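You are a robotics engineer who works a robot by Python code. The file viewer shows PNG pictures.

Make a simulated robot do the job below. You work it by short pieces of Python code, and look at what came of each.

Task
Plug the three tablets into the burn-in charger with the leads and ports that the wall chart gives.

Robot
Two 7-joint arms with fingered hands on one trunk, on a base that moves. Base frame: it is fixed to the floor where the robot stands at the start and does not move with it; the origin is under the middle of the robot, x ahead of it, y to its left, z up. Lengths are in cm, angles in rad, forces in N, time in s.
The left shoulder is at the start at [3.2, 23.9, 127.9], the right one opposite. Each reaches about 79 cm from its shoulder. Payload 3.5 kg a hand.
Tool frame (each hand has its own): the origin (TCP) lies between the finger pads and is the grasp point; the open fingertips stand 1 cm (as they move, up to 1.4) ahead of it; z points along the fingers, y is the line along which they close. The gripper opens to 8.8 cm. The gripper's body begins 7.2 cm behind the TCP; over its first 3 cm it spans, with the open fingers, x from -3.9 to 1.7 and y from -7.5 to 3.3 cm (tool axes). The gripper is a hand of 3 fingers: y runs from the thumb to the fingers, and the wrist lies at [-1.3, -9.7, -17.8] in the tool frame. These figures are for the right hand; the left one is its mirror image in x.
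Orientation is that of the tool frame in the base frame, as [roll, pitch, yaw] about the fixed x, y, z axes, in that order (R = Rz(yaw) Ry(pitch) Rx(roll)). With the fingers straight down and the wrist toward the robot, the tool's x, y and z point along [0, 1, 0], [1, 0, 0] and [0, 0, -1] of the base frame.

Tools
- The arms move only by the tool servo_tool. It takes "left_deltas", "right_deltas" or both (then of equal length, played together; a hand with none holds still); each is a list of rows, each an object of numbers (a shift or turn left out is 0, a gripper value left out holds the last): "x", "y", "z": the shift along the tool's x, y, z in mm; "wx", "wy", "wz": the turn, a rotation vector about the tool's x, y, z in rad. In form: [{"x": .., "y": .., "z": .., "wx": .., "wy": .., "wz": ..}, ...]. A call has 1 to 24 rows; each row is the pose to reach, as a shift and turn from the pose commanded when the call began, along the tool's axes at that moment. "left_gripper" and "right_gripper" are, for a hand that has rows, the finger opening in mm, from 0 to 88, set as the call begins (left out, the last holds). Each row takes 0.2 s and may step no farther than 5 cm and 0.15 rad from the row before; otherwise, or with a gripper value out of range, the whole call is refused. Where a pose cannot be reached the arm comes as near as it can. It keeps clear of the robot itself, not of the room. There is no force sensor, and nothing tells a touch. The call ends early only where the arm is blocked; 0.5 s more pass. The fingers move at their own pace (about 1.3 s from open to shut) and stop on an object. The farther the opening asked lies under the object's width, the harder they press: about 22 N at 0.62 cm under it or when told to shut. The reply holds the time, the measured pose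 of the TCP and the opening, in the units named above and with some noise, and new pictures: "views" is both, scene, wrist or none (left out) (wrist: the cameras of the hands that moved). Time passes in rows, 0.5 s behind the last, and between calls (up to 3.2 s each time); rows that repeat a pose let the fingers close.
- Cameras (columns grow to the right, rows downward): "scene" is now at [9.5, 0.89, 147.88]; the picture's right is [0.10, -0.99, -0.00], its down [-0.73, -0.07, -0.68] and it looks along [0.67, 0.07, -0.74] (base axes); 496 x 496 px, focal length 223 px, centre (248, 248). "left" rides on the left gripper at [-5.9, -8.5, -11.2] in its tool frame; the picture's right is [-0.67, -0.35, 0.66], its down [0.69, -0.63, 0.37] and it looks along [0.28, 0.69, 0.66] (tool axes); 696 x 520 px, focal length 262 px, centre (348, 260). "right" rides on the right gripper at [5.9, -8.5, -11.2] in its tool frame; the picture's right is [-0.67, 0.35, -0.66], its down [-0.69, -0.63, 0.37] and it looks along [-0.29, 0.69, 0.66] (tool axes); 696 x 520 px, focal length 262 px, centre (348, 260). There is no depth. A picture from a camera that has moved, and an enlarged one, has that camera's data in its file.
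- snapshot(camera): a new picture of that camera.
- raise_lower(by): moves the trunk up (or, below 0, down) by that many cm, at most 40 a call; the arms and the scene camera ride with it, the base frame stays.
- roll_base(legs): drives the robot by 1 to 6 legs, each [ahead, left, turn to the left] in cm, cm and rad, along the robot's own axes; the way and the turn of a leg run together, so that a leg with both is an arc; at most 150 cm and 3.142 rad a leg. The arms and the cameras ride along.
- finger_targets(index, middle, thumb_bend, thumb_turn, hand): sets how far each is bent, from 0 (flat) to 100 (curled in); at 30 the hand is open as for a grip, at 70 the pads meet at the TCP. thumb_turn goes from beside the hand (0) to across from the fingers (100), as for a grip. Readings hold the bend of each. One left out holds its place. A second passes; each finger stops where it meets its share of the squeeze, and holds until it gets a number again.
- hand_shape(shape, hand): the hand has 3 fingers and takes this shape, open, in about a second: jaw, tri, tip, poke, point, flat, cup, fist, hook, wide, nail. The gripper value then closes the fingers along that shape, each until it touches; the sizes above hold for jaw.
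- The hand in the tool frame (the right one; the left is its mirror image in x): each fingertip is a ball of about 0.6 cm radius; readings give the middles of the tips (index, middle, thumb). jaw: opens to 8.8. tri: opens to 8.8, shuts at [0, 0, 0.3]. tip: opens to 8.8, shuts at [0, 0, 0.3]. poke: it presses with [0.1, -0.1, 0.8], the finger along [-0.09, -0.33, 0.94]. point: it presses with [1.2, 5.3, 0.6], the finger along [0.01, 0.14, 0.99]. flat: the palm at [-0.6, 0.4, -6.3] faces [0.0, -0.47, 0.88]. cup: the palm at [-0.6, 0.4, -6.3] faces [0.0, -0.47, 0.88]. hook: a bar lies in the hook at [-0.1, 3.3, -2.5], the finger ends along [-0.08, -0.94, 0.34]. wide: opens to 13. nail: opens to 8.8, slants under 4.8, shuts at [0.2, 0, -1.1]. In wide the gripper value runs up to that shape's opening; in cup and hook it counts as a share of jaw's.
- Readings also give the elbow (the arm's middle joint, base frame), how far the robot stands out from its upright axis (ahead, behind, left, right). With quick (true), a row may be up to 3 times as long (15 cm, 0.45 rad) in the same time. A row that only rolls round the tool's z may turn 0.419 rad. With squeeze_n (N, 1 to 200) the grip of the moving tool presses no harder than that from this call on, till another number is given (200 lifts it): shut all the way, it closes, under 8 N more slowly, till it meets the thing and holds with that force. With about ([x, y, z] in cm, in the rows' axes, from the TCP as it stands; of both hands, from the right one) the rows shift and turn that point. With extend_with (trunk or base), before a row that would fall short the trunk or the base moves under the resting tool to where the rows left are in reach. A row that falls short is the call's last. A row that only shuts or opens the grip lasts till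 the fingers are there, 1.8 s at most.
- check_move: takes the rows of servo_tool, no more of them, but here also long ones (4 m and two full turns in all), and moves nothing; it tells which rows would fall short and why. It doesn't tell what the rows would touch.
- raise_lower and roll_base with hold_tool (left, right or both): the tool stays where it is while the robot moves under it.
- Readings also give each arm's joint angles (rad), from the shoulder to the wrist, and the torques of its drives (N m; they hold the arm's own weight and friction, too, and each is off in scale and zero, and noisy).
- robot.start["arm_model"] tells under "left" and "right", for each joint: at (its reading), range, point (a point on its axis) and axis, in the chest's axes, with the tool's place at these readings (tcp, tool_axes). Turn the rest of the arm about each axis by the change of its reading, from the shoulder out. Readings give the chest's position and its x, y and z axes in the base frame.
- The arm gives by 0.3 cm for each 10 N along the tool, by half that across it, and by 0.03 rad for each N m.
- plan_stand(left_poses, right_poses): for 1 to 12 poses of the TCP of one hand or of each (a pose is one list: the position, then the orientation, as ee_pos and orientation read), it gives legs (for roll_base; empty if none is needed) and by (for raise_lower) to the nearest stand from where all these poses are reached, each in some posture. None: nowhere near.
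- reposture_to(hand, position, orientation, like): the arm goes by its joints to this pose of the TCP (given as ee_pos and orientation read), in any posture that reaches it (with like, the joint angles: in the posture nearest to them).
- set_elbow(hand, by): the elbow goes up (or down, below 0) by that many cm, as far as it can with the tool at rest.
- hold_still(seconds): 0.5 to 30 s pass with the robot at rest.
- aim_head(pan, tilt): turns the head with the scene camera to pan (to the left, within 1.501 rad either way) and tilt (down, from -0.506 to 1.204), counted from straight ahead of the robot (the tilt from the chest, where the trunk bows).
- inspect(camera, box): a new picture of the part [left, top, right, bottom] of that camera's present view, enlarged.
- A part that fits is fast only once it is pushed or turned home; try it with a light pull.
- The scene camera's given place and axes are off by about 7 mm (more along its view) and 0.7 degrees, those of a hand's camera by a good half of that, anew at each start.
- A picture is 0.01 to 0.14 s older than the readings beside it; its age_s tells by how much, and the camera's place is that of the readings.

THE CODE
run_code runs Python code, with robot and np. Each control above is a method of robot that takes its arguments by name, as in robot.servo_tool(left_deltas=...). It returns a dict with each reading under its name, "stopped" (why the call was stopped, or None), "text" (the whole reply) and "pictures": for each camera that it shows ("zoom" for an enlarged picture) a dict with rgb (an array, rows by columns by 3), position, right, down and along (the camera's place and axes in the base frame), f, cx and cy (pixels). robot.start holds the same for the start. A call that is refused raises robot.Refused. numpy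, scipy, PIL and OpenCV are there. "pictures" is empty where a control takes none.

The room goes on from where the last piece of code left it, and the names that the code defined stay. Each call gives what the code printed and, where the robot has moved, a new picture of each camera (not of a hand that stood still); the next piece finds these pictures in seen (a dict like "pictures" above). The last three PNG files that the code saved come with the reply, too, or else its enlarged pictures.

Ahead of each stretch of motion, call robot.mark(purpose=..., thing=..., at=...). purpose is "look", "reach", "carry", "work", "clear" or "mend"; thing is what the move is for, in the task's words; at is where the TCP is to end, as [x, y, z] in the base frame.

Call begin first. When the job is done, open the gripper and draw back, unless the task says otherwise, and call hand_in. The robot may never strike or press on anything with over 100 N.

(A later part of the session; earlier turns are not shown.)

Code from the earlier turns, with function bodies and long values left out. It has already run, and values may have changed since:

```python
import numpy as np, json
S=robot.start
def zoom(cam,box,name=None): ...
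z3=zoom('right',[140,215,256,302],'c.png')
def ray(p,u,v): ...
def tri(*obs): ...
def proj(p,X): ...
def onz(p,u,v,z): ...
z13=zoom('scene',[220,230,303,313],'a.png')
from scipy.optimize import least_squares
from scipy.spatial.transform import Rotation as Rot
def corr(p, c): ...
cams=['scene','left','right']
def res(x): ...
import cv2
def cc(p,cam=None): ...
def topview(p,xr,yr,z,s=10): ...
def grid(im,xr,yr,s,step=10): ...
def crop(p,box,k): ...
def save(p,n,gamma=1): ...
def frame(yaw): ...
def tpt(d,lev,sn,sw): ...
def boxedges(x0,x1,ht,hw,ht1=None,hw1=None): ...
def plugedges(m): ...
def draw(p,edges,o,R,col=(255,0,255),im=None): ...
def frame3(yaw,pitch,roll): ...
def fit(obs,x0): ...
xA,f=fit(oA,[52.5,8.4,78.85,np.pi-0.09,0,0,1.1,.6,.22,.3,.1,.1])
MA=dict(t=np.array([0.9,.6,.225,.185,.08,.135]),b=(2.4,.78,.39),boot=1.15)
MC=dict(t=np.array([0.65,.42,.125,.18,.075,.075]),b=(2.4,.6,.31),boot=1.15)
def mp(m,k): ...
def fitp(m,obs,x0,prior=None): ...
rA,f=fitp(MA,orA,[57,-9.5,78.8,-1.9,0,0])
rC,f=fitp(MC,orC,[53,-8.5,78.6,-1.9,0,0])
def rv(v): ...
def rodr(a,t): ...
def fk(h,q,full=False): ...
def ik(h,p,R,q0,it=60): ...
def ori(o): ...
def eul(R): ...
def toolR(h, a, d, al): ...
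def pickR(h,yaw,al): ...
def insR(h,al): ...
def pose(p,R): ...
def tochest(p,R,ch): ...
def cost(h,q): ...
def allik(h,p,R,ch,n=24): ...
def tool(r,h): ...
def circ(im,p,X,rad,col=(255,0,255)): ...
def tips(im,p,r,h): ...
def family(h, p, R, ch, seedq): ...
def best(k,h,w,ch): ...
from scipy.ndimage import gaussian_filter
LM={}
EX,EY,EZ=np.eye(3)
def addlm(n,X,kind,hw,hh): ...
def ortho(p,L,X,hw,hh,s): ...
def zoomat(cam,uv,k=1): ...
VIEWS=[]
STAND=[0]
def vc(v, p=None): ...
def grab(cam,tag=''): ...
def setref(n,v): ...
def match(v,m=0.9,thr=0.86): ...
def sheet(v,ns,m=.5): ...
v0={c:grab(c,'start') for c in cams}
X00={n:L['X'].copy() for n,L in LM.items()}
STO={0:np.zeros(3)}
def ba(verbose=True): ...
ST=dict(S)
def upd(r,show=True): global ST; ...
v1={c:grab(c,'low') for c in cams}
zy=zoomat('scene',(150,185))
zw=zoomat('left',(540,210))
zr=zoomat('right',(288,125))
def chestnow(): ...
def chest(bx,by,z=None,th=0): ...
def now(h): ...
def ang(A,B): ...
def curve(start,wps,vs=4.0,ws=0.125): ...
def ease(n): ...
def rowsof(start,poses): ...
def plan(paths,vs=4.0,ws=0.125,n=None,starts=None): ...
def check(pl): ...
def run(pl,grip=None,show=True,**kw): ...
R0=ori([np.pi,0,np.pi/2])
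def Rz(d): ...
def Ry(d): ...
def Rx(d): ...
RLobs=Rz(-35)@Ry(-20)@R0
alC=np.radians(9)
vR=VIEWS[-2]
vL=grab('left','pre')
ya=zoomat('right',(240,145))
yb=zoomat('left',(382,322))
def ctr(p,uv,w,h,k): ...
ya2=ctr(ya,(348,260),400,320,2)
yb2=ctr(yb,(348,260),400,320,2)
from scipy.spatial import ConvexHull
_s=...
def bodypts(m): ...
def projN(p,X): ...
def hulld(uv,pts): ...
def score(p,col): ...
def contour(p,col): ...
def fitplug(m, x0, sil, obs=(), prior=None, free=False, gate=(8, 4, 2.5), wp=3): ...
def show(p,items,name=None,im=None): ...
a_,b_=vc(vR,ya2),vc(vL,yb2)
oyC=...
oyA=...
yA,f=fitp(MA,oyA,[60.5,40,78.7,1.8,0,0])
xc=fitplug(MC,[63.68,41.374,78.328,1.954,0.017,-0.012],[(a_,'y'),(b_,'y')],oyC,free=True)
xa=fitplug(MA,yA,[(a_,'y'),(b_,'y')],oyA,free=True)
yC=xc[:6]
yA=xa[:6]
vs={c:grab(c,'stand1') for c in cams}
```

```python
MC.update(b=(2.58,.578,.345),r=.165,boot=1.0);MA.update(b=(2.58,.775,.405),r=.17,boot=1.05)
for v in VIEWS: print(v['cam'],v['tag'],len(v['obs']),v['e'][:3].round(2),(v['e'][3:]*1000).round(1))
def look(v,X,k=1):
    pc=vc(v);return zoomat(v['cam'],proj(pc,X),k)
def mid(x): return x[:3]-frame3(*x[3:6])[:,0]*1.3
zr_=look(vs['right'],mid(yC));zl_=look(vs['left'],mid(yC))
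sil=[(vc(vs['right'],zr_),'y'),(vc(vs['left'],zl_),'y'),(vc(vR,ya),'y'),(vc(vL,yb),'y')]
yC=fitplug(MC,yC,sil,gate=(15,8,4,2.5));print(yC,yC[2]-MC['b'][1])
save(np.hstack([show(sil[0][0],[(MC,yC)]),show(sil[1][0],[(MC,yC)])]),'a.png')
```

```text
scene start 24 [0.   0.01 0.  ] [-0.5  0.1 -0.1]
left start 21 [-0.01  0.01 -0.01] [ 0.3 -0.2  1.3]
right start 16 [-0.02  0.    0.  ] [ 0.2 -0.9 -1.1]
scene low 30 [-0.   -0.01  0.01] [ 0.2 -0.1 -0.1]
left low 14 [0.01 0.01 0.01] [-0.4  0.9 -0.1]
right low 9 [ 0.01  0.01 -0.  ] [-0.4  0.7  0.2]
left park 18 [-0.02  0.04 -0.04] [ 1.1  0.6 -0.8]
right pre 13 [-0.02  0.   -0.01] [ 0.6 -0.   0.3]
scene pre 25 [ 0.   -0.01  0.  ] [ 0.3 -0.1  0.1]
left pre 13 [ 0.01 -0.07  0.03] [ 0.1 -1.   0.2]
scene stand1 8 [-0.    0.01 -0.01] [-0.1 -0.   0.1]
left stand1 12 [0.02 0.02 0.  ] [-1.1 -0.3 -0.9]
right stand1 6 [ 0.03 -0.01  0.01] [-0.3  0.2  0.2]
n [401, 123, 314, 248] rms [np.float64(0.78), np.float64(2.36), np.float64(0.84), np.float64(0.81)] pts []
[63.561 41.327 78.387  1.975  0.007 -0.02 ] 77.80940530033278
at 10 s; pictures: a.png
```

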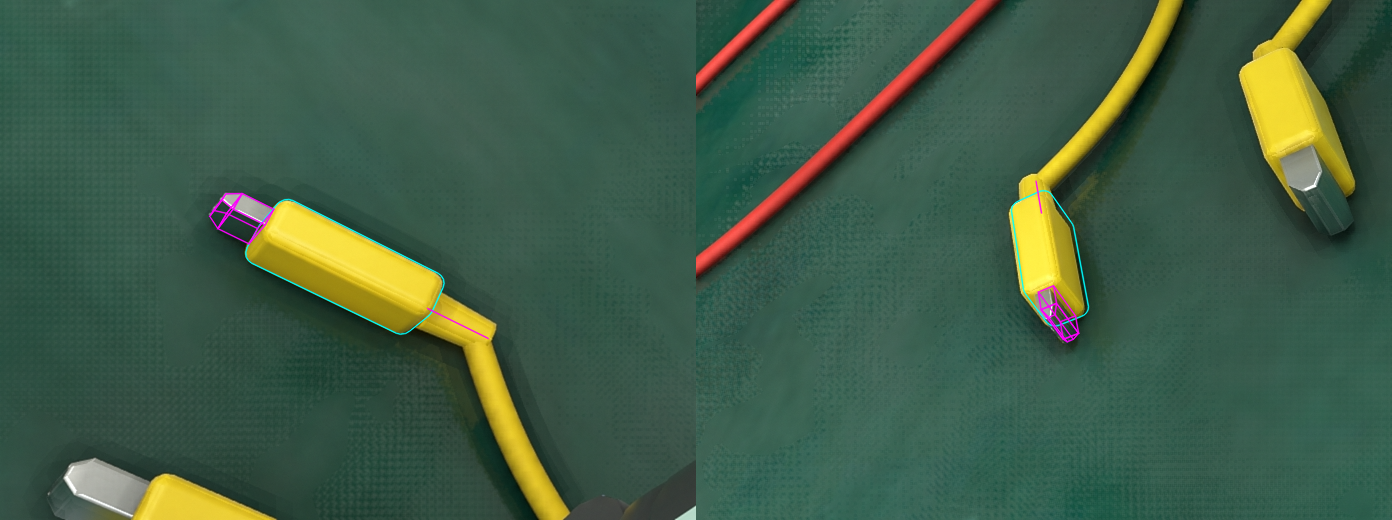

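```python
def plugobs(name,v,z,m,x,col,gates=(25,12,6,3)):
    # one view: where the middle of a resting plug is seen
    p=vc(v,z);c=contour(p,col);uv=projN(p,x[:3]+bodypts(m)@frame3(*x[3:6]).T);s=np.zeros(2)
    for g in gates:
        cs=c[np.abs(hulld(uv+s,c))<g]
        if len(cs)<40: return None
        s=least_squares(lambda s:hulld(uv+s,cs),s,loss='soft_l1',f_scale=g*.2).x
    if name not in LM:
        LM[name]=dict(X=mid(x),n=np.zeros(3),ref=None);X00[name]=mid(x)
    v['obs'][name]=(proj(p,mid(x))+s-[z['cx'],z['cy']])/z['f']
    return s.round(1),len(cs),hulld(uv+s,cs).std().round(2)
zs_=look(vs['scene'],mid(yA));zr2=look(vs['right'],mid(yA))
for v,z in ((vs['right'],zr_),(vs['left'],zl_),(vR,ya),(vL,yb)): print(plugobs('yC0',v,z,MC,yC,'y'))
for v,z in ((vs['right'],zr2),(vs['left'],zl_),(vR,ya),(vL,yb),(vs['scene'],zs_),(v1['scene'],zy)): print(plugobs('yA0',v,z,MA,yA,'y'))
# red and white ones
zsr=look(vs['scene'],mid(rA));zsw=look(vs['scene'],mid(xA))
rA=fitplug(MA,rA+[.3,0,-.3,0,0,0],[(vc(v0['right'],z3),'r'),(vc(v1['right'],zr),'r'),(vc(vs['scene'],zsr),'r')],gate=(25,15,8,4));print(rA)
rC=fitplug(MC,rC+[.3,0,-.3,0,0,0],[(vc(v0['right'],z3),'r'),(vc(v1['right'],zr),'r'),(vc(vs['scene'],zsr),'r')],gate=(25,15,8,4));print(rC)
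for v,z in ((v0['right'],z3),(v1['right'],zr),(vs['scene'],zsr),(v0['scene'],z13)): print(plugobs('rA0',v,z,MA,rA,'r'),plugobs('rC0',v,z,MC,rC,'r'))
ba()
for n in ('yC0','yA0','rA0','rC0'): print(n,LM[n]['X'])
save(zsw,'a.png');save(zw,'b.png');_=show(vc(v1['right'],zr),[(MA,rA),(MC,rC)],'c.png')
```

```text
(array([-0.9,  0.2]), 404, np.float64(0.65))
(array([-3.6, -0.3]), 268, np.float64(0.99))
(array([1.2, 0. ]), 316, np.float64(0.35))
(array([-0.2,  1.4]), 253, np.float64(0.94))
(array([-5.4, 10. ]), 464, np.float64(0.74))
(array([ 3.6, -5.1]), 314, np.float64(0.78))
(array([-1.8,  0. ]), 385, np.float64(0.31))
(array([ 1.9, -0.4]), 280, np.float64(0.65))
(array([0.2, 0.8]), 175, np.float64(0.38))
(array([-0.6,  1.4]), 117, np.float64(1.07))
n [237, 434, 209] rms [np.float64(1.11), np.float64(1.04), np.float64(1.03)] pts []
[56.663 -9.699 78.538 -2.003 -0.014 -0.012]
n [247, 423, 198] rms [np.float64(1.28), np.float64(1.14), np.float64(1.17)] pts []
[52.943 -8.326 78.312 -1.975  0.015  0.015]
(array([0.1, 0.1]), 231, np.float64(0.84)) (array([0.7, 1. ]), 236, np.float64(0.9))
(array([0. , 0.4]), 426, np.float64(0.5)) (array([0.1, 0.6]), 409, np.float64(0.63))
(array([ 1.2, -0.3]), 206, np.float64(0.42)) (array([ 1.6, -0.2]), 193, np.float64(0.31))
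(array([-0.3, -0.5]), 108, np.float64(0.8)) (array([-5.8, -3.1]), 85, np.float64(1.01))
rms 0.43 views 13 stands {0: [-0.054, -0.014, -0.0], 1: [0.042, 0.012, 0.0]}
scene [-0.446 -0.498 -0.195 -0.001 -0.008  0.003] sd [0.09 0.09 0.09]
left [-0.077  0.111 -0.218  0.001 -0.    -0.005] sd [0.11 0.07 0.07]
right [ 0.288  0.051  0.285  0.003  0.001 -0.008] sd [0.07 0.1  0.08]
Aport [78.45 45.8  82.46] [0.08 0.08 0.11]
Bport [78.72 25.42 82.46] [0.08 0.08 0.11]
Cport [80.15  4.87 82.45] [0.08 0.09 0.11]
p1 [ 78.2  -17.21  82.47] [0.1  0.1  0.11]
p2 [ 78.25 -21.61  82.47] [0.1  0.1  0.11]
p3 [ 78.31 -26.01  82.46] [0.11 0.1  0.11]
p4 [ 78.39 -30.41  82.45] [0.11 0.11 0.11]
yC0 [64.117 40.136 78.43 ]
yA0 [60.562 38.329 78.608]
rA0 [57.202 -8.54  78.593]
rC0 [53.454 -7.157 78.412]
at 10 s; pictures: a.png, b.png, c.png
```

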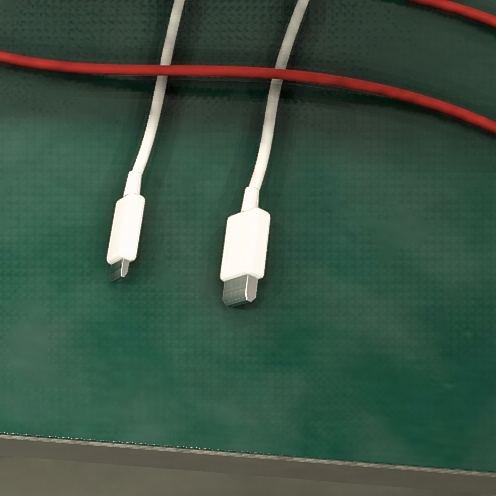

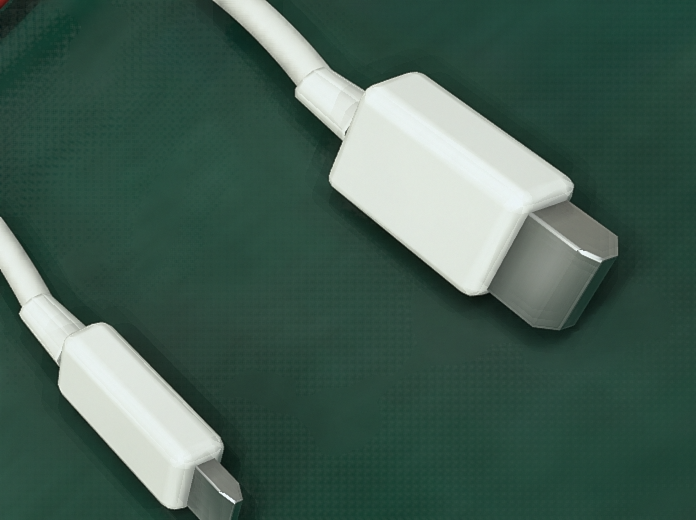

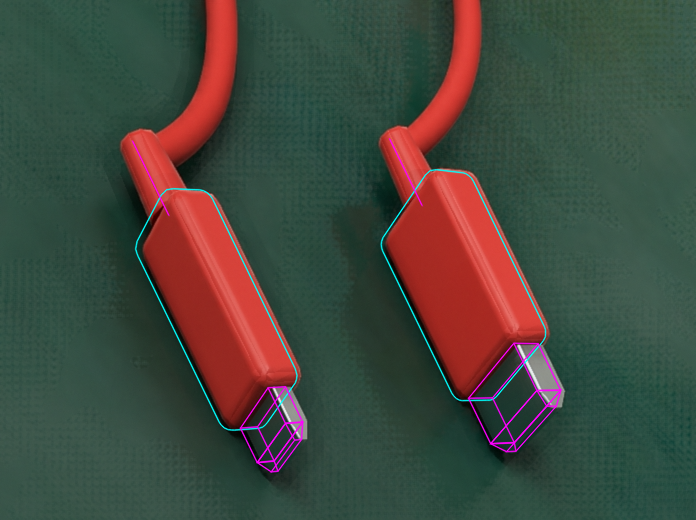

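```python
TZ=77.84
def setmid(x,X): x=np.array(x,float);x[:3]+=X-mid(x);return x
yC=setmid(yC,LM['yC0']['X']);yA=setmid(yA,LM['yA0']['X']);rA=setmid(rA,LM['rA0']['X']);rC=setmid(rC,LM['rC0']['X'])
def world2robot(X):
    so=STO.get(STAND[0],np.zeros(3));return np.array(X)-np.r_[so[:2],0]
def graspxy(x,back=1.35):
    a=frame3(*x[3:6])[:,0];return world2robot(x[:3]-a*back)
g=graspxy(yC);Rg=pickR('right',yC[3],alC)
robot.mark(purpose='reach',thing='yellow lead, small plug',at=[float(g[0]),float(g[1]),79.0])
pl=plan({'right':[([g[0],g[1],81.6],Rg)]},vs=2.0);check(pl)
r=run(pl,grip={'right':20});print(ST['right_fingertips'],ST['right_joint torques'])
vs={c:grab(c,'hov') for c in ('left','right')}
for c in vs: print(c,match(vs[c]))
zr_=look(vs['right'],mid(yC)+[0,0,1]);zl_=look(vs['left'],mid(yC)+[0,0,1.5])
print(plugobs('yC0',vs['right'],zr_,MC,yC,'y'),plugobs('yC0',vs['left'],zl_,MC,yC,'y'),plugobs('yA0',vs['left'],zl_,MA,yA,'y'))
ba()
yC=setmid(yC,LM['yC0']['X']);print(mid(yC))
save(np.hstack([tips(show(vc(vs[c],z),[(MC,yC)]),vc(vs[c],z),ST,'right') for c,z in (('right',zr_),('left',zl_))]),'a.png')
```

```text
4 rows: every row is in reach
right fingertips at the last pose, as now bent (base frame): [[68.5, 42.6, 81.5], [69.1, 41.4, 81.2], [59.6, 38.3, 81.5]]
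t 11.2 stopped None
left [60.35, 59.48, 91.75] [2.791, 0.001, 0.963] gap 8.77 q [0.487, 0.675, 0.808, 1.965, 2.105, -2.211, 0.283] elb [32.02, 60.7, 83.08]
right [64.01, 40.13, 81.72] [3.141, -0.159, 1.974] gap 2.44 q [1.646, 0.079, -1.211, 1.295, 1.162, -1.435, 1.674] elb [52.3, 3.95, 99.21]
[[0.48, 1.87, 0.44], [-0.92, 1.77, 0.3], [-0.04, -1.92, 0.25]] [14.35, 2.54, 4.02, 0.36, -0.39, 0.26, -0.02]
left 10
right 4
(array([ -2.7, -12.6]), 284, np.float64(0.74)) (array([ 1. , -2.2]), 269, np.float64(0.95)) (array([ 0.1, -6. ]), 292, np.float64(1.19))
rms 0.47 views 15 stands {0: [-0.044, -0.012, -0.0], 1: [0.034, 0.007, 0.0]}
scene [-0.54  -0.493 -0.302 -0.001 -0.008  0.003] sd [0.08 0.09 0.09]
left [-0.163  0.188 -0.301  0.002 -0.    -0.005] sd [0.1  0.06 0.07]
right [ 0.248  0.002  0.155  0.003  0.002 -0.008] sd [0.07 0.09 0.08]
Aport [78.42 45.9  82.53] [0.07 0.08 0.11]
Bport [78.69 25.5  82.53] [0.07 0.08 0.11]
Cport [80.1   4.94 82.52] [0.08 0.08 0.11]
p1 [ 78.13 -17.14  82.56] [0.1  0.09 0.11]
p2 [ 78.18 -21.54  82.56] [0.1  0.09 0.11]
p3 [ 78.24 -25.94  82.55] [0.11 0.1  0.11]
p4 [ 78.31 -30.34  82.54] [0.11 0.1  0.11]
[64.09  40.236 78.495]
at 11 s; pictures: scene, right, a.png
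```

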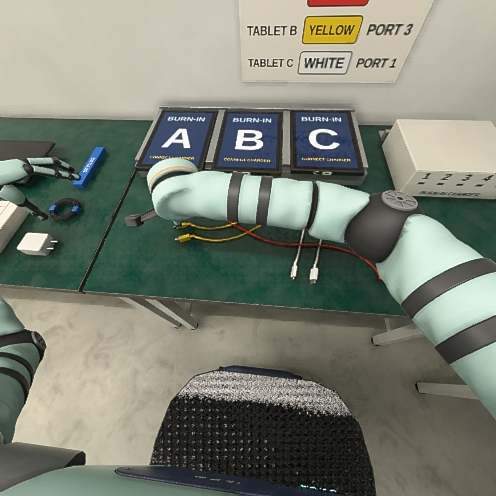

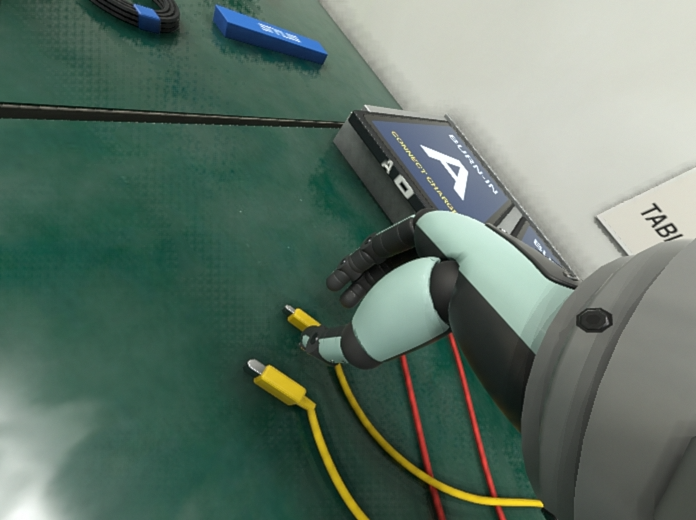

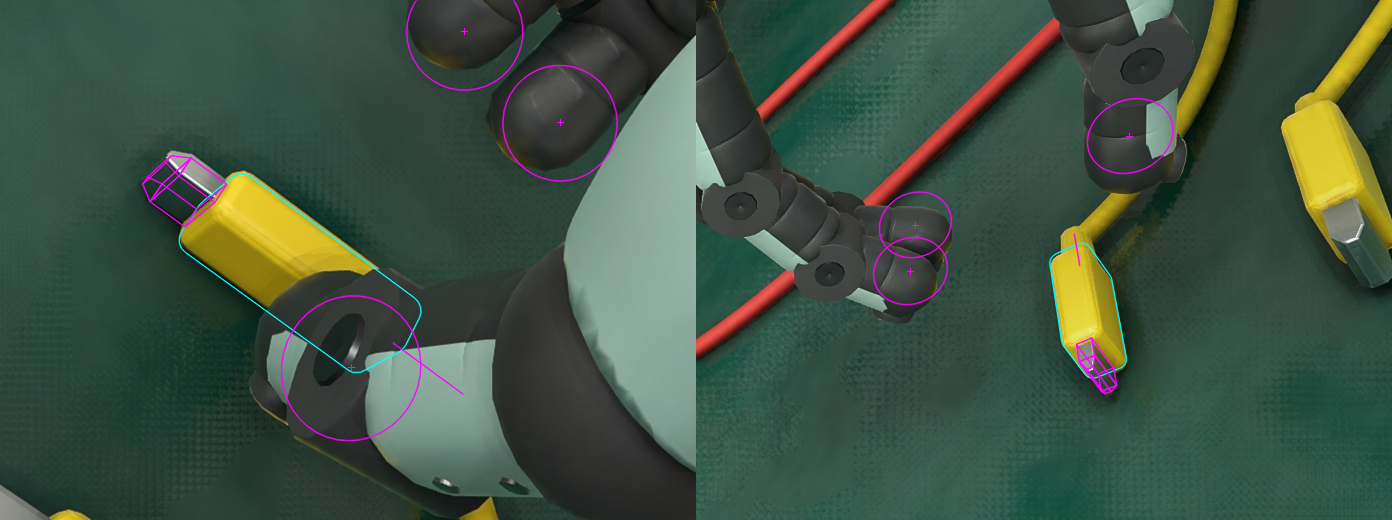

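```python
g=graspxy(yC);print(g)
pl=plan({'right':[([g[0],g[1],79.2],Rg)]},vs=0.9)
r=run(pl);print(ST['right_fingertips'],ST['right_joint torques'])
vs={c:grab(c,'down') for c in ('left','right')}
for c in vs: print(c,match(vs[c]))
zr_=look(vs['right'],mid(yC));zl_=look(vs['left'],mid(yC)+[0,0,.5])
save(np.hstack([tips(show(vc(vs[c],z),[(MC,yC)]),vc(vs[c],z),ST,'right') for c,z in (('right',zr_),('left',zl_))]),'a.png')
save(ctr(zl_,(348,260),400,300,3),'b.png',0.6)
```

```text
[64.076 40.182 78.496]
t 12.3 stopped None
left [60.35, 59.49, 91.74] [2.791, 0.001, 0.963] gap 8.77 q [0.487, 0.675, 0.808, 1.965, 2.105, -2.213, 0.283] elb [32.02, 60.7, 83.08]
right [64.21, 40.13, 79.16] [3.137, -0.16, 1.974] gap 2.02 q [1.602, 0.059, -1.239, 1.264, 1.103, -1.384, 1.66] elb [51.48, 4.04, 97.55]
[[0.49, 1.63, 0.29], [-0.86, 1.61, 0.35], [-0.02, -1.64, 0.25]] [13.74, 2.16, 3.63, 1.17, -0.23, 0.11, 0.1]
left 14
right 4
at 12 s; pictures: scene, right, a.png, b.png
```

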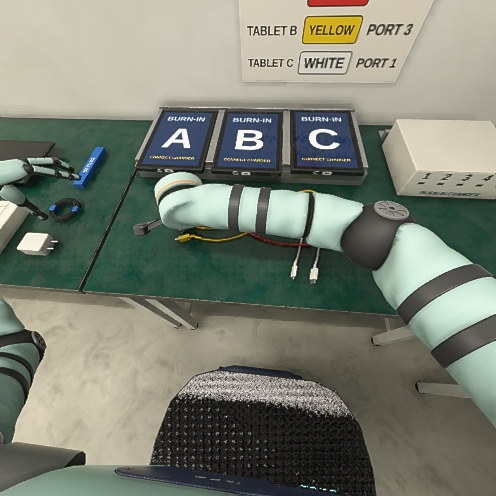

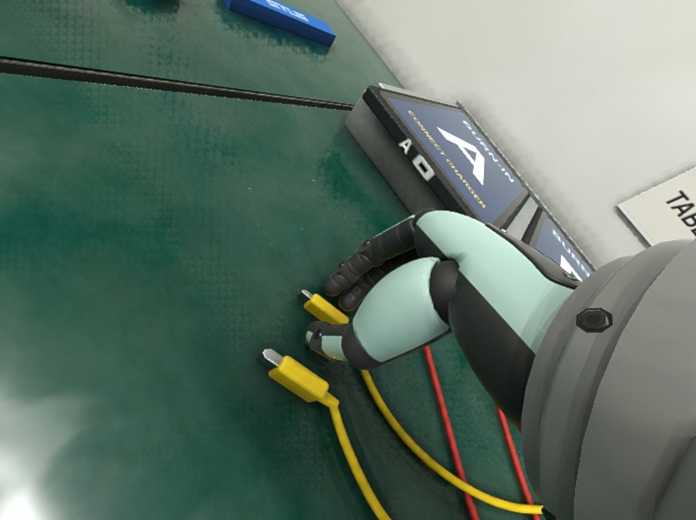

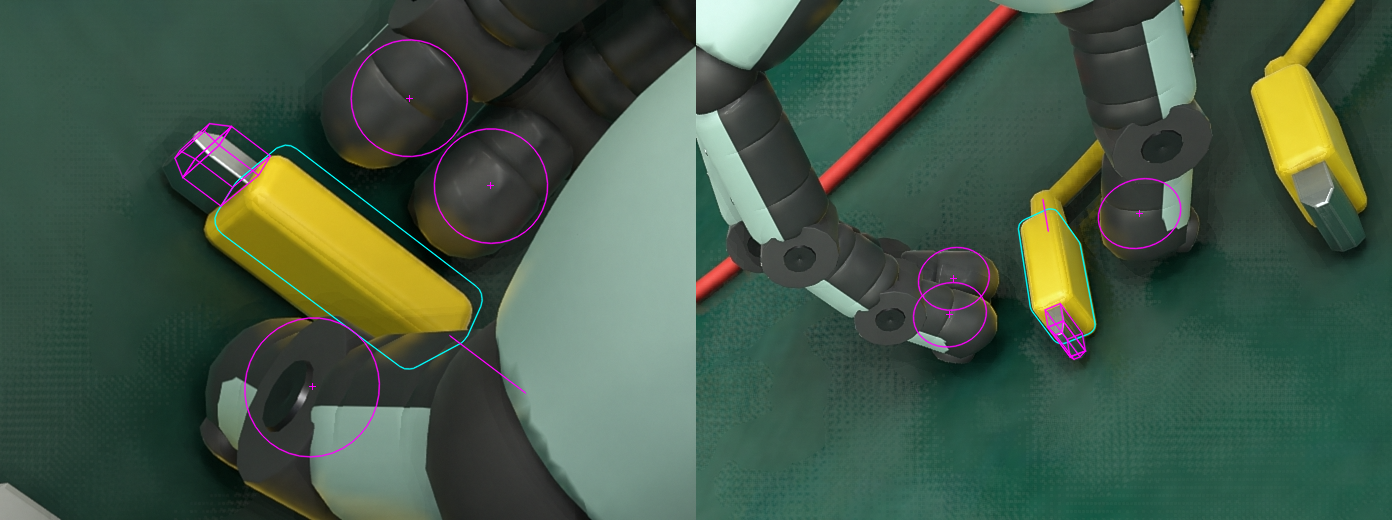

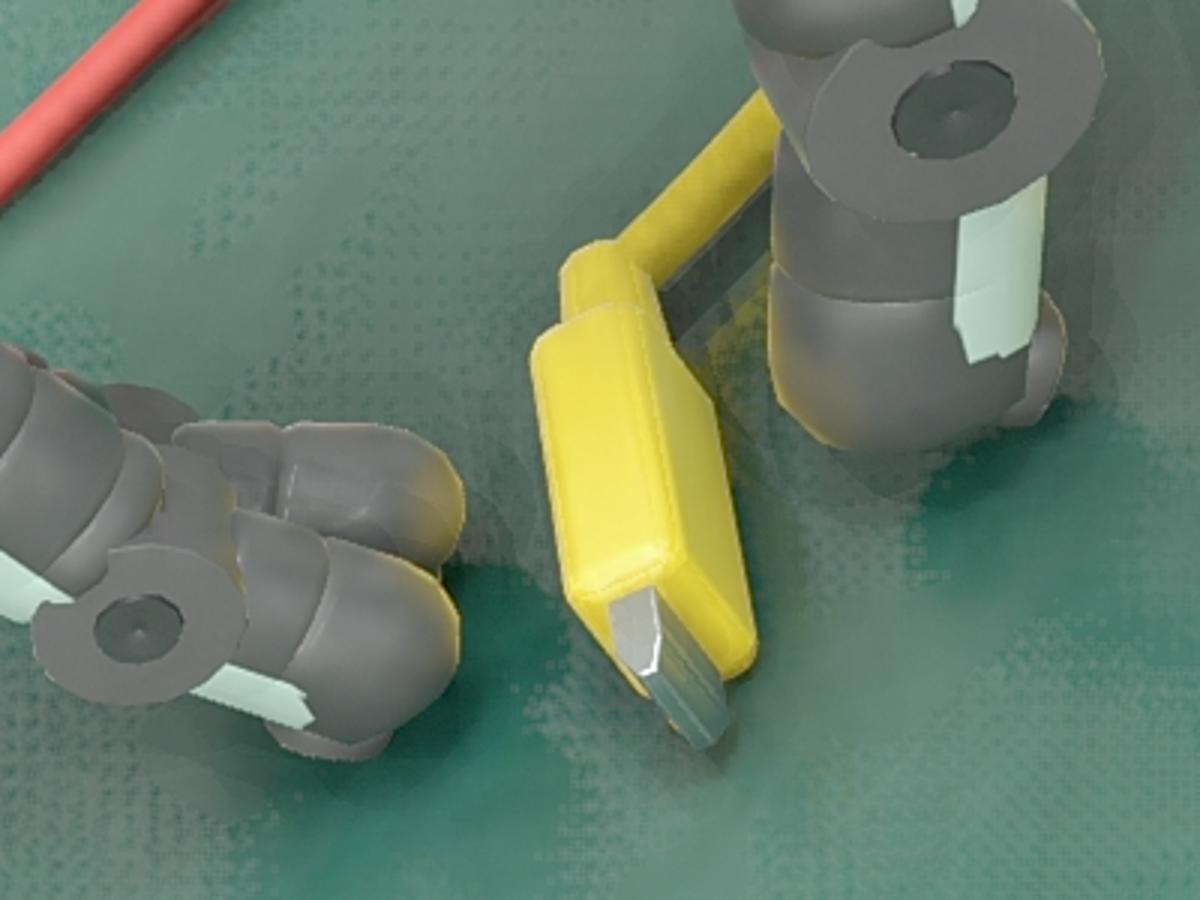

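```python
def hold(h,g=None,n=1,**kw):
    a={h+'_deltas':[dict(x=0.0)]*n}
    if g is not None: a[h+'_gripper']=g
    return upd(robot.servo_tool(**a,**kw))
r=hold('right',0);print(ST['right_fingertips'],ST['right_bend'])
vs={c:grab(c,'shut') for c in ('left','right')}
for c in vs: print(c,match(vs[c]))
zr_=look(vs['right'],mid(yC));zl_=look(vs['left'],mid(yC)+[0,0,.5])
save(np.hstack([tips(show(vc(vs[c],z),[(MC,yC)]),vc(vs[c],z),ST,'right') for c,z in (('right',zr_),('left',zl_))]),'a.png')
save(ctr(zl_,(348,260),400,300,3),'b.png',0.6)
```

```text
t 13.9 stopped None
left [60.34, 59.47, 91.76] [2.791, 0.001, 0.963] gap 8.77 q [0.487, 0.675, 0.808, 1.965, 2.105, -2.213, 0.283] elb [32.02, 60.7, 83.08]
right [64.18, 40.11, 79.14] [-3.139, -0.152, 1.971] gap 0.12 q [1.606, 0.056, -1.241, 1.257, 1.11, -1.391, 1.656] elb [51.73, 4.26, 97.54]
[[0.5, 0.53, 0.38], [-1.06, 0.67, 0.29], [0.01, -0.76, 0.21]] [70.0, 70.0, 68.0, 100.0]
left 14
right 3
at 14 s; pictures: scene, right, a.png, b.png
```

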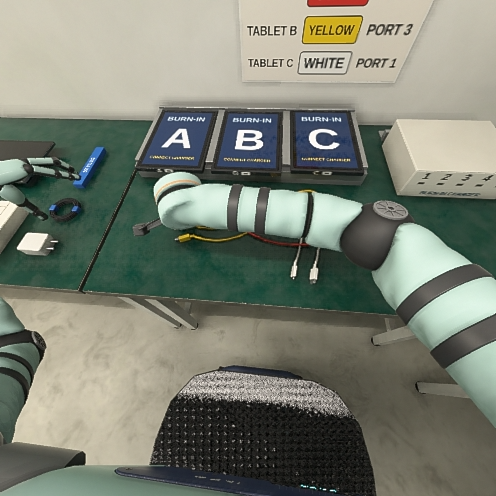

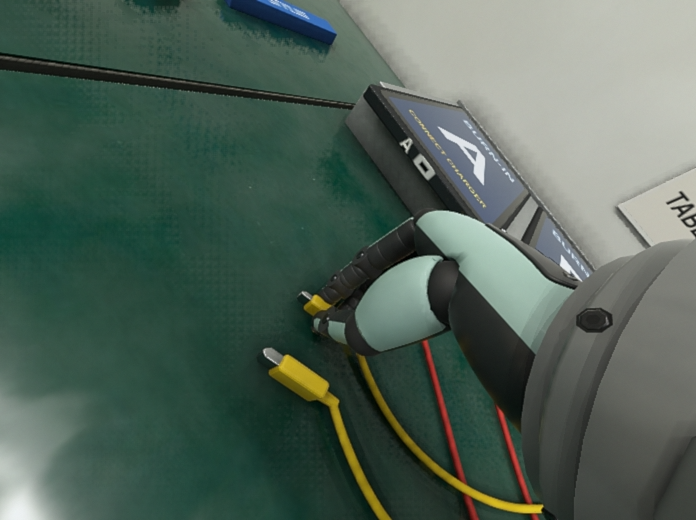

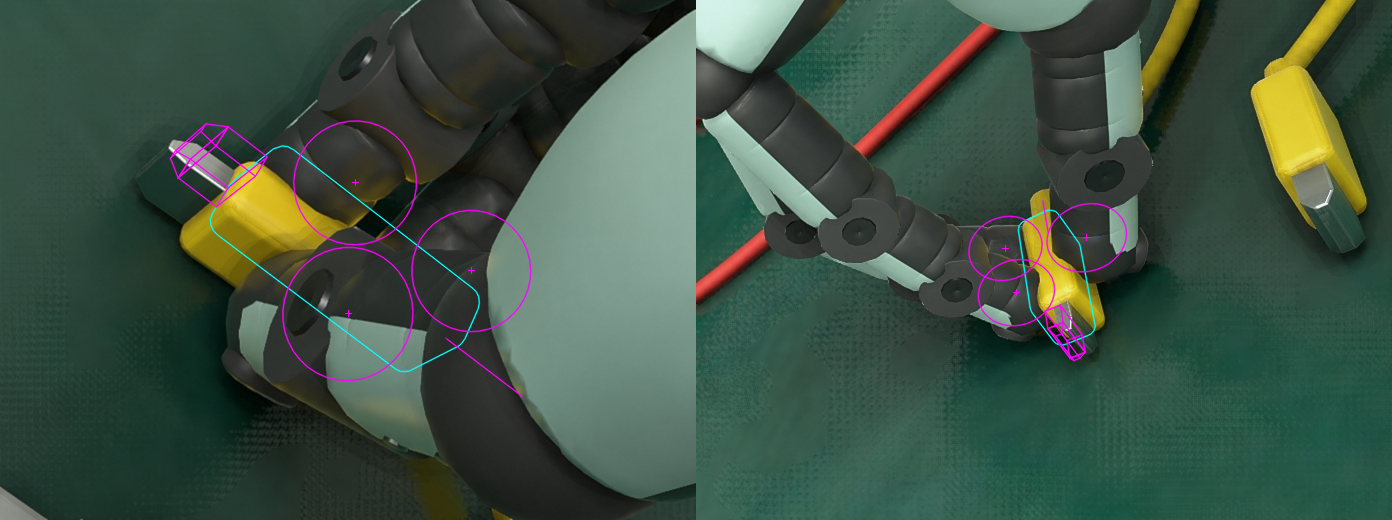

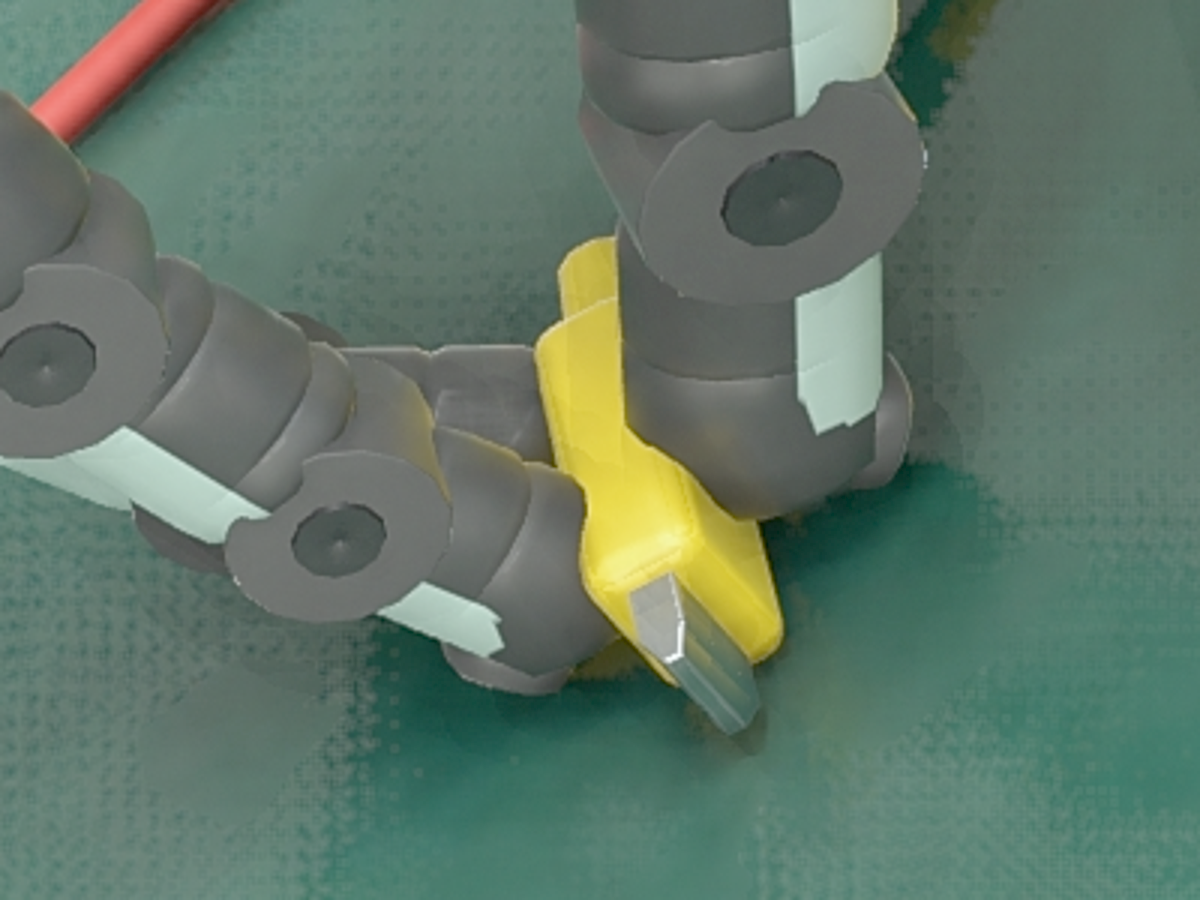

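```python
robot.mark(purpose='carry',thing='yellow lead, small plug to tablet B',at=[74.5,25.5,82.6])
p,R=now('right')
pl=plan({'right':[(p+[0,-.5,2],R),(p+[0.5,-2,5.5],R)]},vs=1.6)
r=run(pl);print(ST['right_fingertips'],ST['right_bend'])
vs={c:grab(c,'lift') for c in ('left','right')}
for c in vs: print(c,match(vs[c]))
ba(False)
def x2T(x): return np.array(x[:3]),frame3(*x[3:6])
def T2x(o,R): return np.r_[o,Rot.from_matrix(R).as_euler('ZYX')]
def vtool(v,h=None):
    # tool pose of the hand that carries camera v, with the view's own correction
    h=h or v['cam'];p=v['p'];o,R=v.setdefault('tool',tool(ST,h))
    B=np.array([p['right'],p['down'],p['along']]).T;d=v['d'];dR=rv(B@d[3:])
    return np.array(p['position'])+B@d[:3]+dR@(o-p['position']),dR@R
def toworld(xh,T): o,R=x2T(xh);return T2x(T[0]+T[1]@o,T[1]@R)
def tohand(x,T): o,R=x2T(x);return T2x(T[1].T@(o-T[0]),T[1].T@R)
xh=tohand(yC,(np.array([64.18,40.11,79.14]),Rg));x0=toworld(xh,now('right'))
zr_=look(vs['right'],x0[:3]);zl_=look(vs['left'],mid(x0))
a_=ctr(vc(vs['right'],zr_),(348,260),400,320,2);b_=ctr(vc(vs['left'],zl_),(348,260),400,320,2)
save(a_,'a.png',.7);save(b_,'b.png',.7)
```

```text
t 15.2 stopped None
left [60.39, 59.48, 91.84] [2.791, 0.003, 0.962] gap 8.77 q [0.487, 0.674, 0.808, 1.963, 2.103, -2.213, 0.281] elb [32.02, 60.7, 83.08]
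right [64.68, 38.31, 84.57] [-3.139, -0.152, 1.971] gap 0.1 q [1.677, 0.152, -1.18, 1.374, 1.241, -1.497, 1.679] elb [53.18, 2.31, 100.62]
[[0.42, 0.47, 0.41], [-1.06, 0.67, 0.29], [0.01, -0.76, 0.21]] [70.0, 70.0, 68.0, 100.0]
left 8
right 4
at 15 s; pictures: scene, right, a.png, b.png
```

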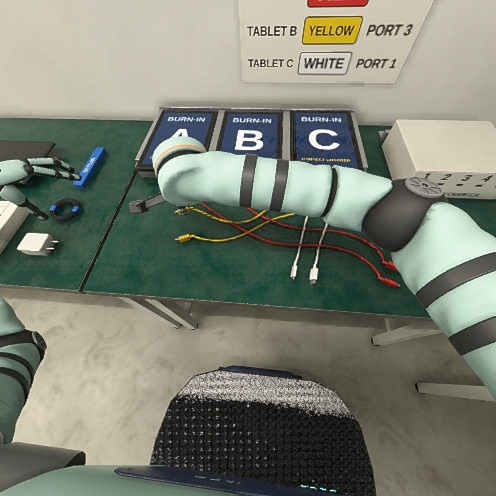

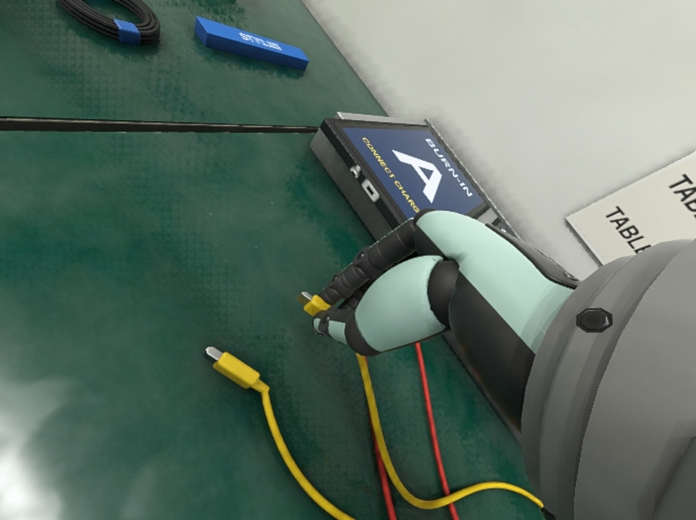

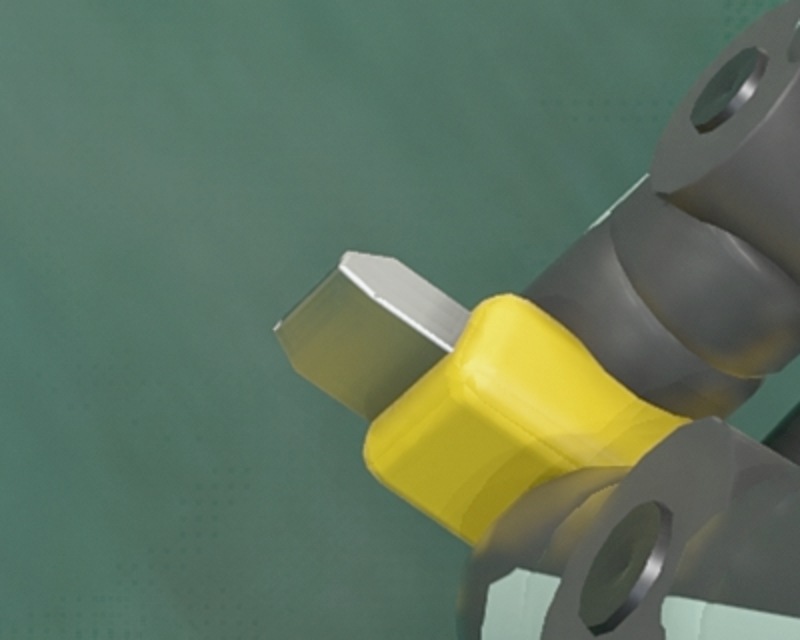

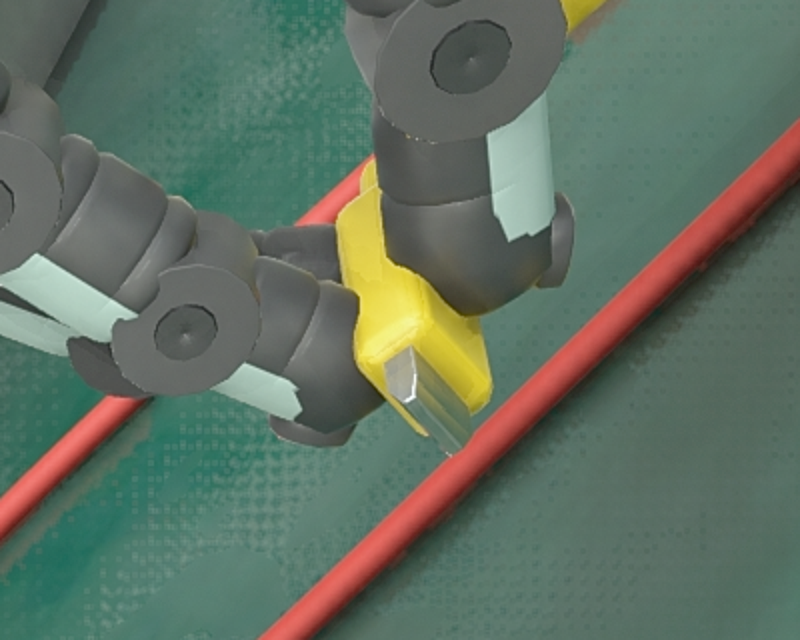

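```python
ob=[(a_,(2,1,1),340,265),(a_,(2,-1,1),346,252),(a_,(1,1,1),378,298),(a_,(1,-1,1),395,259),(a_,(2,1,-1),277,330),(a_,(1,1,-1),295,367),
(b_,(2,1,1),413,397),(b_,(2,-1,1),404,403),(b_,(1,1,1),416,378),(b_,(1,-1,1),389,390),(b_,(0,1,1),413,347),(b_,(0,-1,1),385,362),(b_,(2,1,-1),459,451),(b_,(2,-1,-1),451,457)]
x,f=fitp(MC,ob,x0);print(x,f.round(1))
def fit2(m,x0,sil,obs,gate=(8,4,2.5)):
    # as fitplug, with a free small shift of the second camera (pose noise)
    pics=[];[pics.append(p) for p in [s[0] for s in sil]+[o[0] for o in obs] if not any(p is q for q in pics)]
    C=[contour(p,c) for p,c in sil];k=len(pics);x=np.r_[x0,np.zeros(3*(k-1))]
    def cam(x,p):
        i=[j for j,q in enumerate(pics) if q is p][0]
        return p if i==0 else dict(p,position=p['position']+x[3+3*i:6+3*i])
    def dist(x,p,c): return hulld(projN(cam(x,p),x[:3]+bodypts(m)@frame3(*x[3:6]).T),c)*1570/p['f']
    def pe(x): return [(proj(cam(x,p),x[:3]+frame3(*x[3:6])@mp(m,kk))-[u,v])*1570/p['f'] for p,kk,u,v in obs]
    if obs: x=least_squares(lambda x:np.r_[np.concatenate(pe(x)),x[6:]/.06],x).x
    for g in gate:
        Cs=[c[np.abs(dist(x,p,c))<g] for (p,_),c in zip(sil,C)]
        f=lambda x:np.concatenate([dist(x,p,c)*.4 for (p,_),c in zip(sil,Cs) if len(c)]+pe(x)+[x[6:]/.06])
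        x=least_squares(f,x,loss='soft_l1',f_scale=g*.3,x_scale=[.05]*3+[.02]*3+[.05]*(len(x)-6)).x
    print('n',[len(c) for c in Cs],'rms',[float(dist(x,p,c).std().round(2)) for (p,_),c in zip(sil,Cs) if len(c)],'pts',np.round(pe(x)).astype(int).tolist(),'shift',x[6:])
    return x[:6],[cam(x,p) for p in pics]
x,pp=fit2(MC,x,[(a_,'y'),(b_,'y')],ob);print(x)
xh=tohand(x,vtool(vs['right']));print('in hand',xh[:3],'\n',frame3(*xh[3:]))
def instarget(h,xh,X,gap,m,yaw=0.0):
    # tool pose that puts the tongue's tip gap cm before socket X (gap<0: inside)
    o,Rh=x2T(xh);best=None
    for s in (1,-1):
        a=np.array([np.cos(yaw),np.sin(yaw),0]);n=s*EZ;Rp_=np.c_[a,n,np.cross(a,n)];R=Rp_@Rh.T
        if R[2,1]<0: best=(np.array(X)-a*(gap+m['t'][0])-R@o,R)
    return best
p,R=instarget('right',xh,LM['Bport']['X'],2.0,MC);print(p,'\n',R)
save(np.hstack([show(pp[0],[(MC,x)]),show(pp[1],[(MC,x)])]),'a.png',.7)
```

```text
[64.052 39.39  83.882  1.997  0.01   0.055] [ 0.6  1.8  2.2  0.8 -2.8 -1.1 -0.1 -0.4  0.2 -0.8 -0.6  0.2  0.7  0.1 -0.6  0.8  0.1 -1.9 -0.7  1.4 -0.6 -1.2 -0.7  0.6  1.1 -0.3 -0.7  0.3]
n [119, 116] rms [1.03, 0.92] pts [[0, 2], [1, 1], [-4, -1], [-1, 0], [1, 0], [0, 1], [1, 0], [0, 0], [0, -2], [-1, 1], [-1, -2], [-1, 0], [1, -1], [-1, 0]] shift [-0.006  0.008 -0.002]
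[64.049 39.387 83.894  1.996  0.031  0.044]
in hand [ 1.171 -0.158  0.837] 
 [[ 0.983 -0.018  0.182]
 [-0.025 -0.999  0.04 ]
 [ 0.181 -0.044 -0.982]]
[74.725 24.874 82.415] 
 [[ 0.983 -0.025  0.181]
 [-0.182 -0.04   0.982]
 [-0.018 -0.999 -0.044]]
at 15 s; pictures: a.png
```

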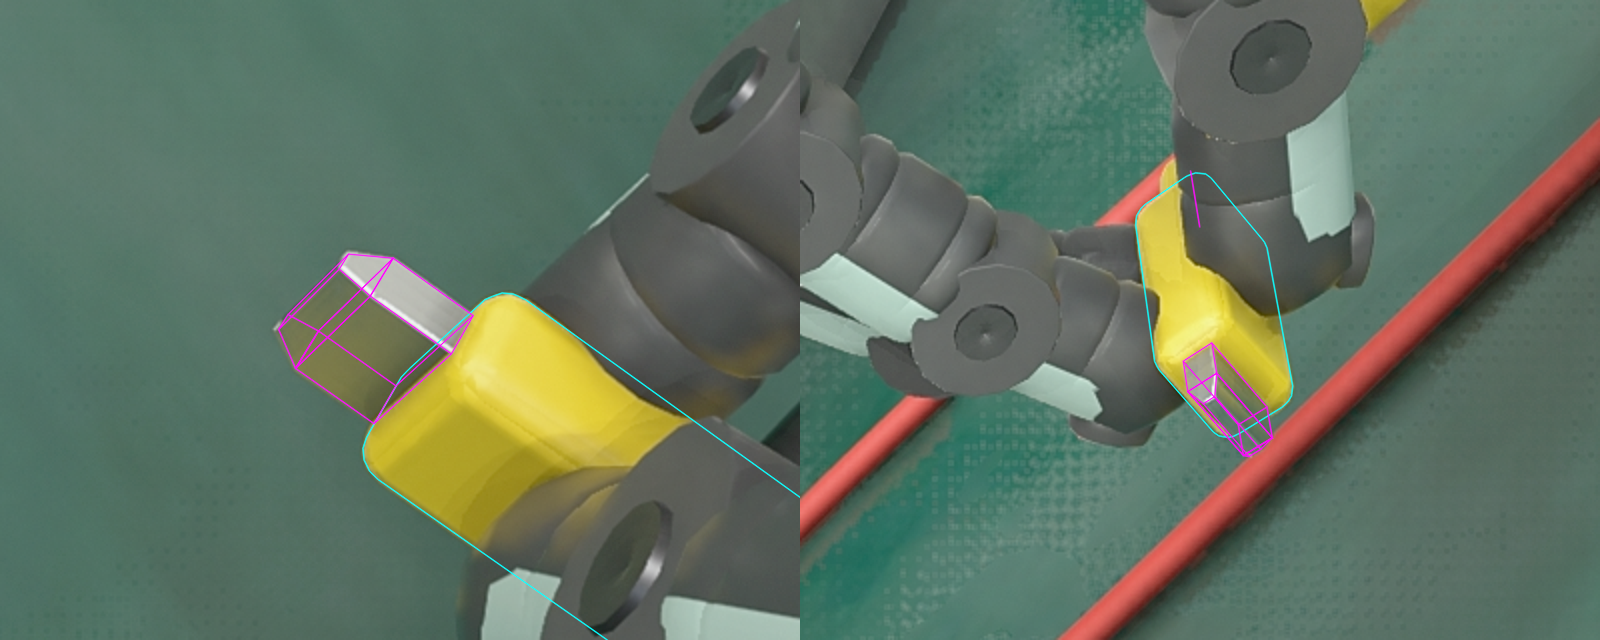

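```python
o,R_=now('right');zz=look(vs['left'],o+R_@[0,0,-5],2.6);pc=vc(vs['left'],zz);im=np.ascontiguousarray(pc['rgb']).copy()
for xx,col in ((1.0,(255,0,255)),(-1.5,(0,255,255))):
    ed=[((xx,y,1),(xx,y,-14)) for y in (3,4,5)]+[((xx,3,z),(xx,5,z)) for z in (0,-3,-6,-9,-12)]
    draw(pc,ed,o,R_,col,im)
save(im,'a.png',.7);print(R_.T@(pc['position']-o))
```

```text
[ 30.448  -7.031 -10.548]
at 15 s; pictures: a.png
```

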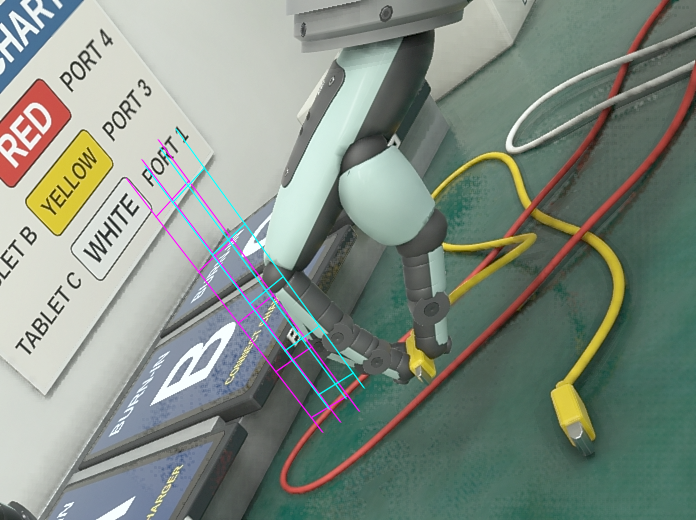

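```python
CAMT={}
for h in ('left','right'):
    o,R_=tool(S,h);p=S['pictures'][h];CAMT[h]=(R_.T@(p['position']-o),R_.T@np.array([p['right'],p['down'],p['along']]).T)
def camat(h,p,R):
    B=R@CAMT[h][1];return dict(position=np.array(p)+R@CAMT[h][0],right=B[:,0],down=B[:,1],along=B[:,2],f=262.4,cx=348,cy=260)
def slerp(A,B,u): return A@rv(u*Rot.from_matrix(A.T@B).as_rotvec())
XB=LM['Bport']['X']
for pL,RL in (([68,42,88],RLobs),([68,43,87],Rz(-25)@Ry(-10)@R0),([67,42,86],Rz(-30)@Ry(-5)@R0),([67,42,86],Rz(-30)@R0)):
    c=camat('left',pL,RL);print(c['position'],proj(c,XB),np.linalg.norm(c['position']-XB))
p1,R1=instarget('right',xh,XB,1.5,MC);p0,Rr=now('right')
pl=plan({'right':[([67,31,87],slerp(Rr,R1,.5)),([71.5,25.5,84.2],slerp(Rr,R1,.95)),(p1,R1)],'left':[([66,43,87],Rz(-30)@Ry(-8)@R0)]});check(pl)
```

```text
[55.008 43.845 95.529] [412.237 194.637] 32.66121461847081
[56.231 41.933 96.446] [417.283 142.559] 31.121315115993504
[55.93  41.532 96.3  ] [377.282 144.485] 31.065980354298322
[56.738 41.065 97.076] [366.928 133.39 ] 30.597490753106086
19 rows: every row is in reach
left fingertips at the last pose, as now bent (base frame): [[69.8, 40.1, 87.7], [70.6, 41.3, 87.6], [61.6, 45.4, 86.4]]
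right fingertips at the last pose, as now bent (base frame): [[75.8, 25.2, 81.9], [74.4, 25.3, 81.7], [75.3, 25.1, 83.2]]
at 15 s; pictures: scene
```

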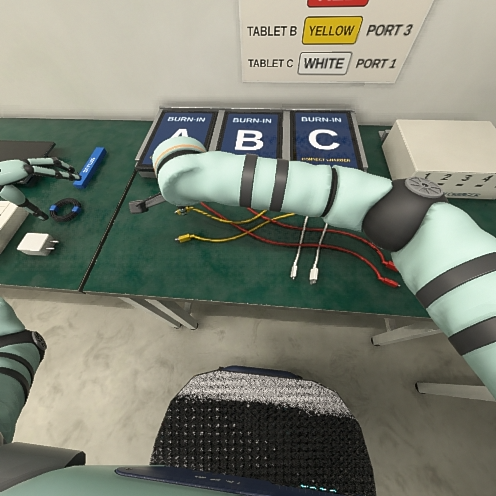

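```python
r=run(pl);print(ST['right_fingertips'])
vs={c:grab(c,'preB') for c in cams}
for c in vs: print(c,match(vs[c]))
ba()
x0=toworld(xh,vtool(vs['right']))
zr_=look(vs['right'],x0[:3]+[1,0,0]);zl_=look(vs['left'],x0[:3]+[1,0,0])
a_=vc(vs['right'],zr_);b_=vc(vs['left'],zl_)
save(np.hstack([show(a_,[(MC,x0)]),show(b_,[(MC,x0)])]),'a.png',.7)
```

```text
t 19.6 stopped None
left [65.91, 43.08, 87.14] [2.997, -0.001, 1.052] gap 8.77 q [0.661, 0.463, 0.265, 2.128, 1.56, -2.213, 0.642] elb [37.87, 53.47, 81.16]
right [75.23, 24.83, 82.35] [-1.608, 0.019, -0.175] gap 0.1 q [1.196, 0.463, -0.745, 1.293, 1.784, -1.166, 2.777] elb [49.95, -11.45, 90.39]
[[0.42, 0.47, 0.41], [-1.06, 0.67, 0.29], [-0.14, -0.8, 0.18]]
scene 24
left 10
right 6
rms 0.58 views 24 stands {0: [-0.026, -0.018, -0.001], 1: [0.012, 0.011, 0.0]}
scene [-0.495 -0.624 -0.421 -0.002 -0.009  0.002] sd [0.05 0.05 0.06]
left [-0.254  0.101 -0.364 -0.    -0.001 -0.007] sd [0.04 0.04 0.05]
right [ 0.39  -0.069  0.089  0.004  0.001 -0.009] sd [0.03 0.03 0.05]
Aport [78.44 45.96 82.61] [0.05 0.05 0.04]
Bport [78.77 25.56 82.61] [0.05 0.05 0.04]
Cport [80.21  4.97 82.61] [0.05 0.05 0.04]
p1 [ 78.28 -17.13  82.64] [0.06 0.06 0.05]
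p2 [ 78.34 -21.54  82.64] [0.06 0.06 0.05]
p3 [ 78.41 -25.95  82.63] [0.07 0.06 0.05]
p4 [ 78.48 -30.36  82.62] [0.07 0.07 0.05]
at 20 s; pictures: scene, right, left, a.png
```

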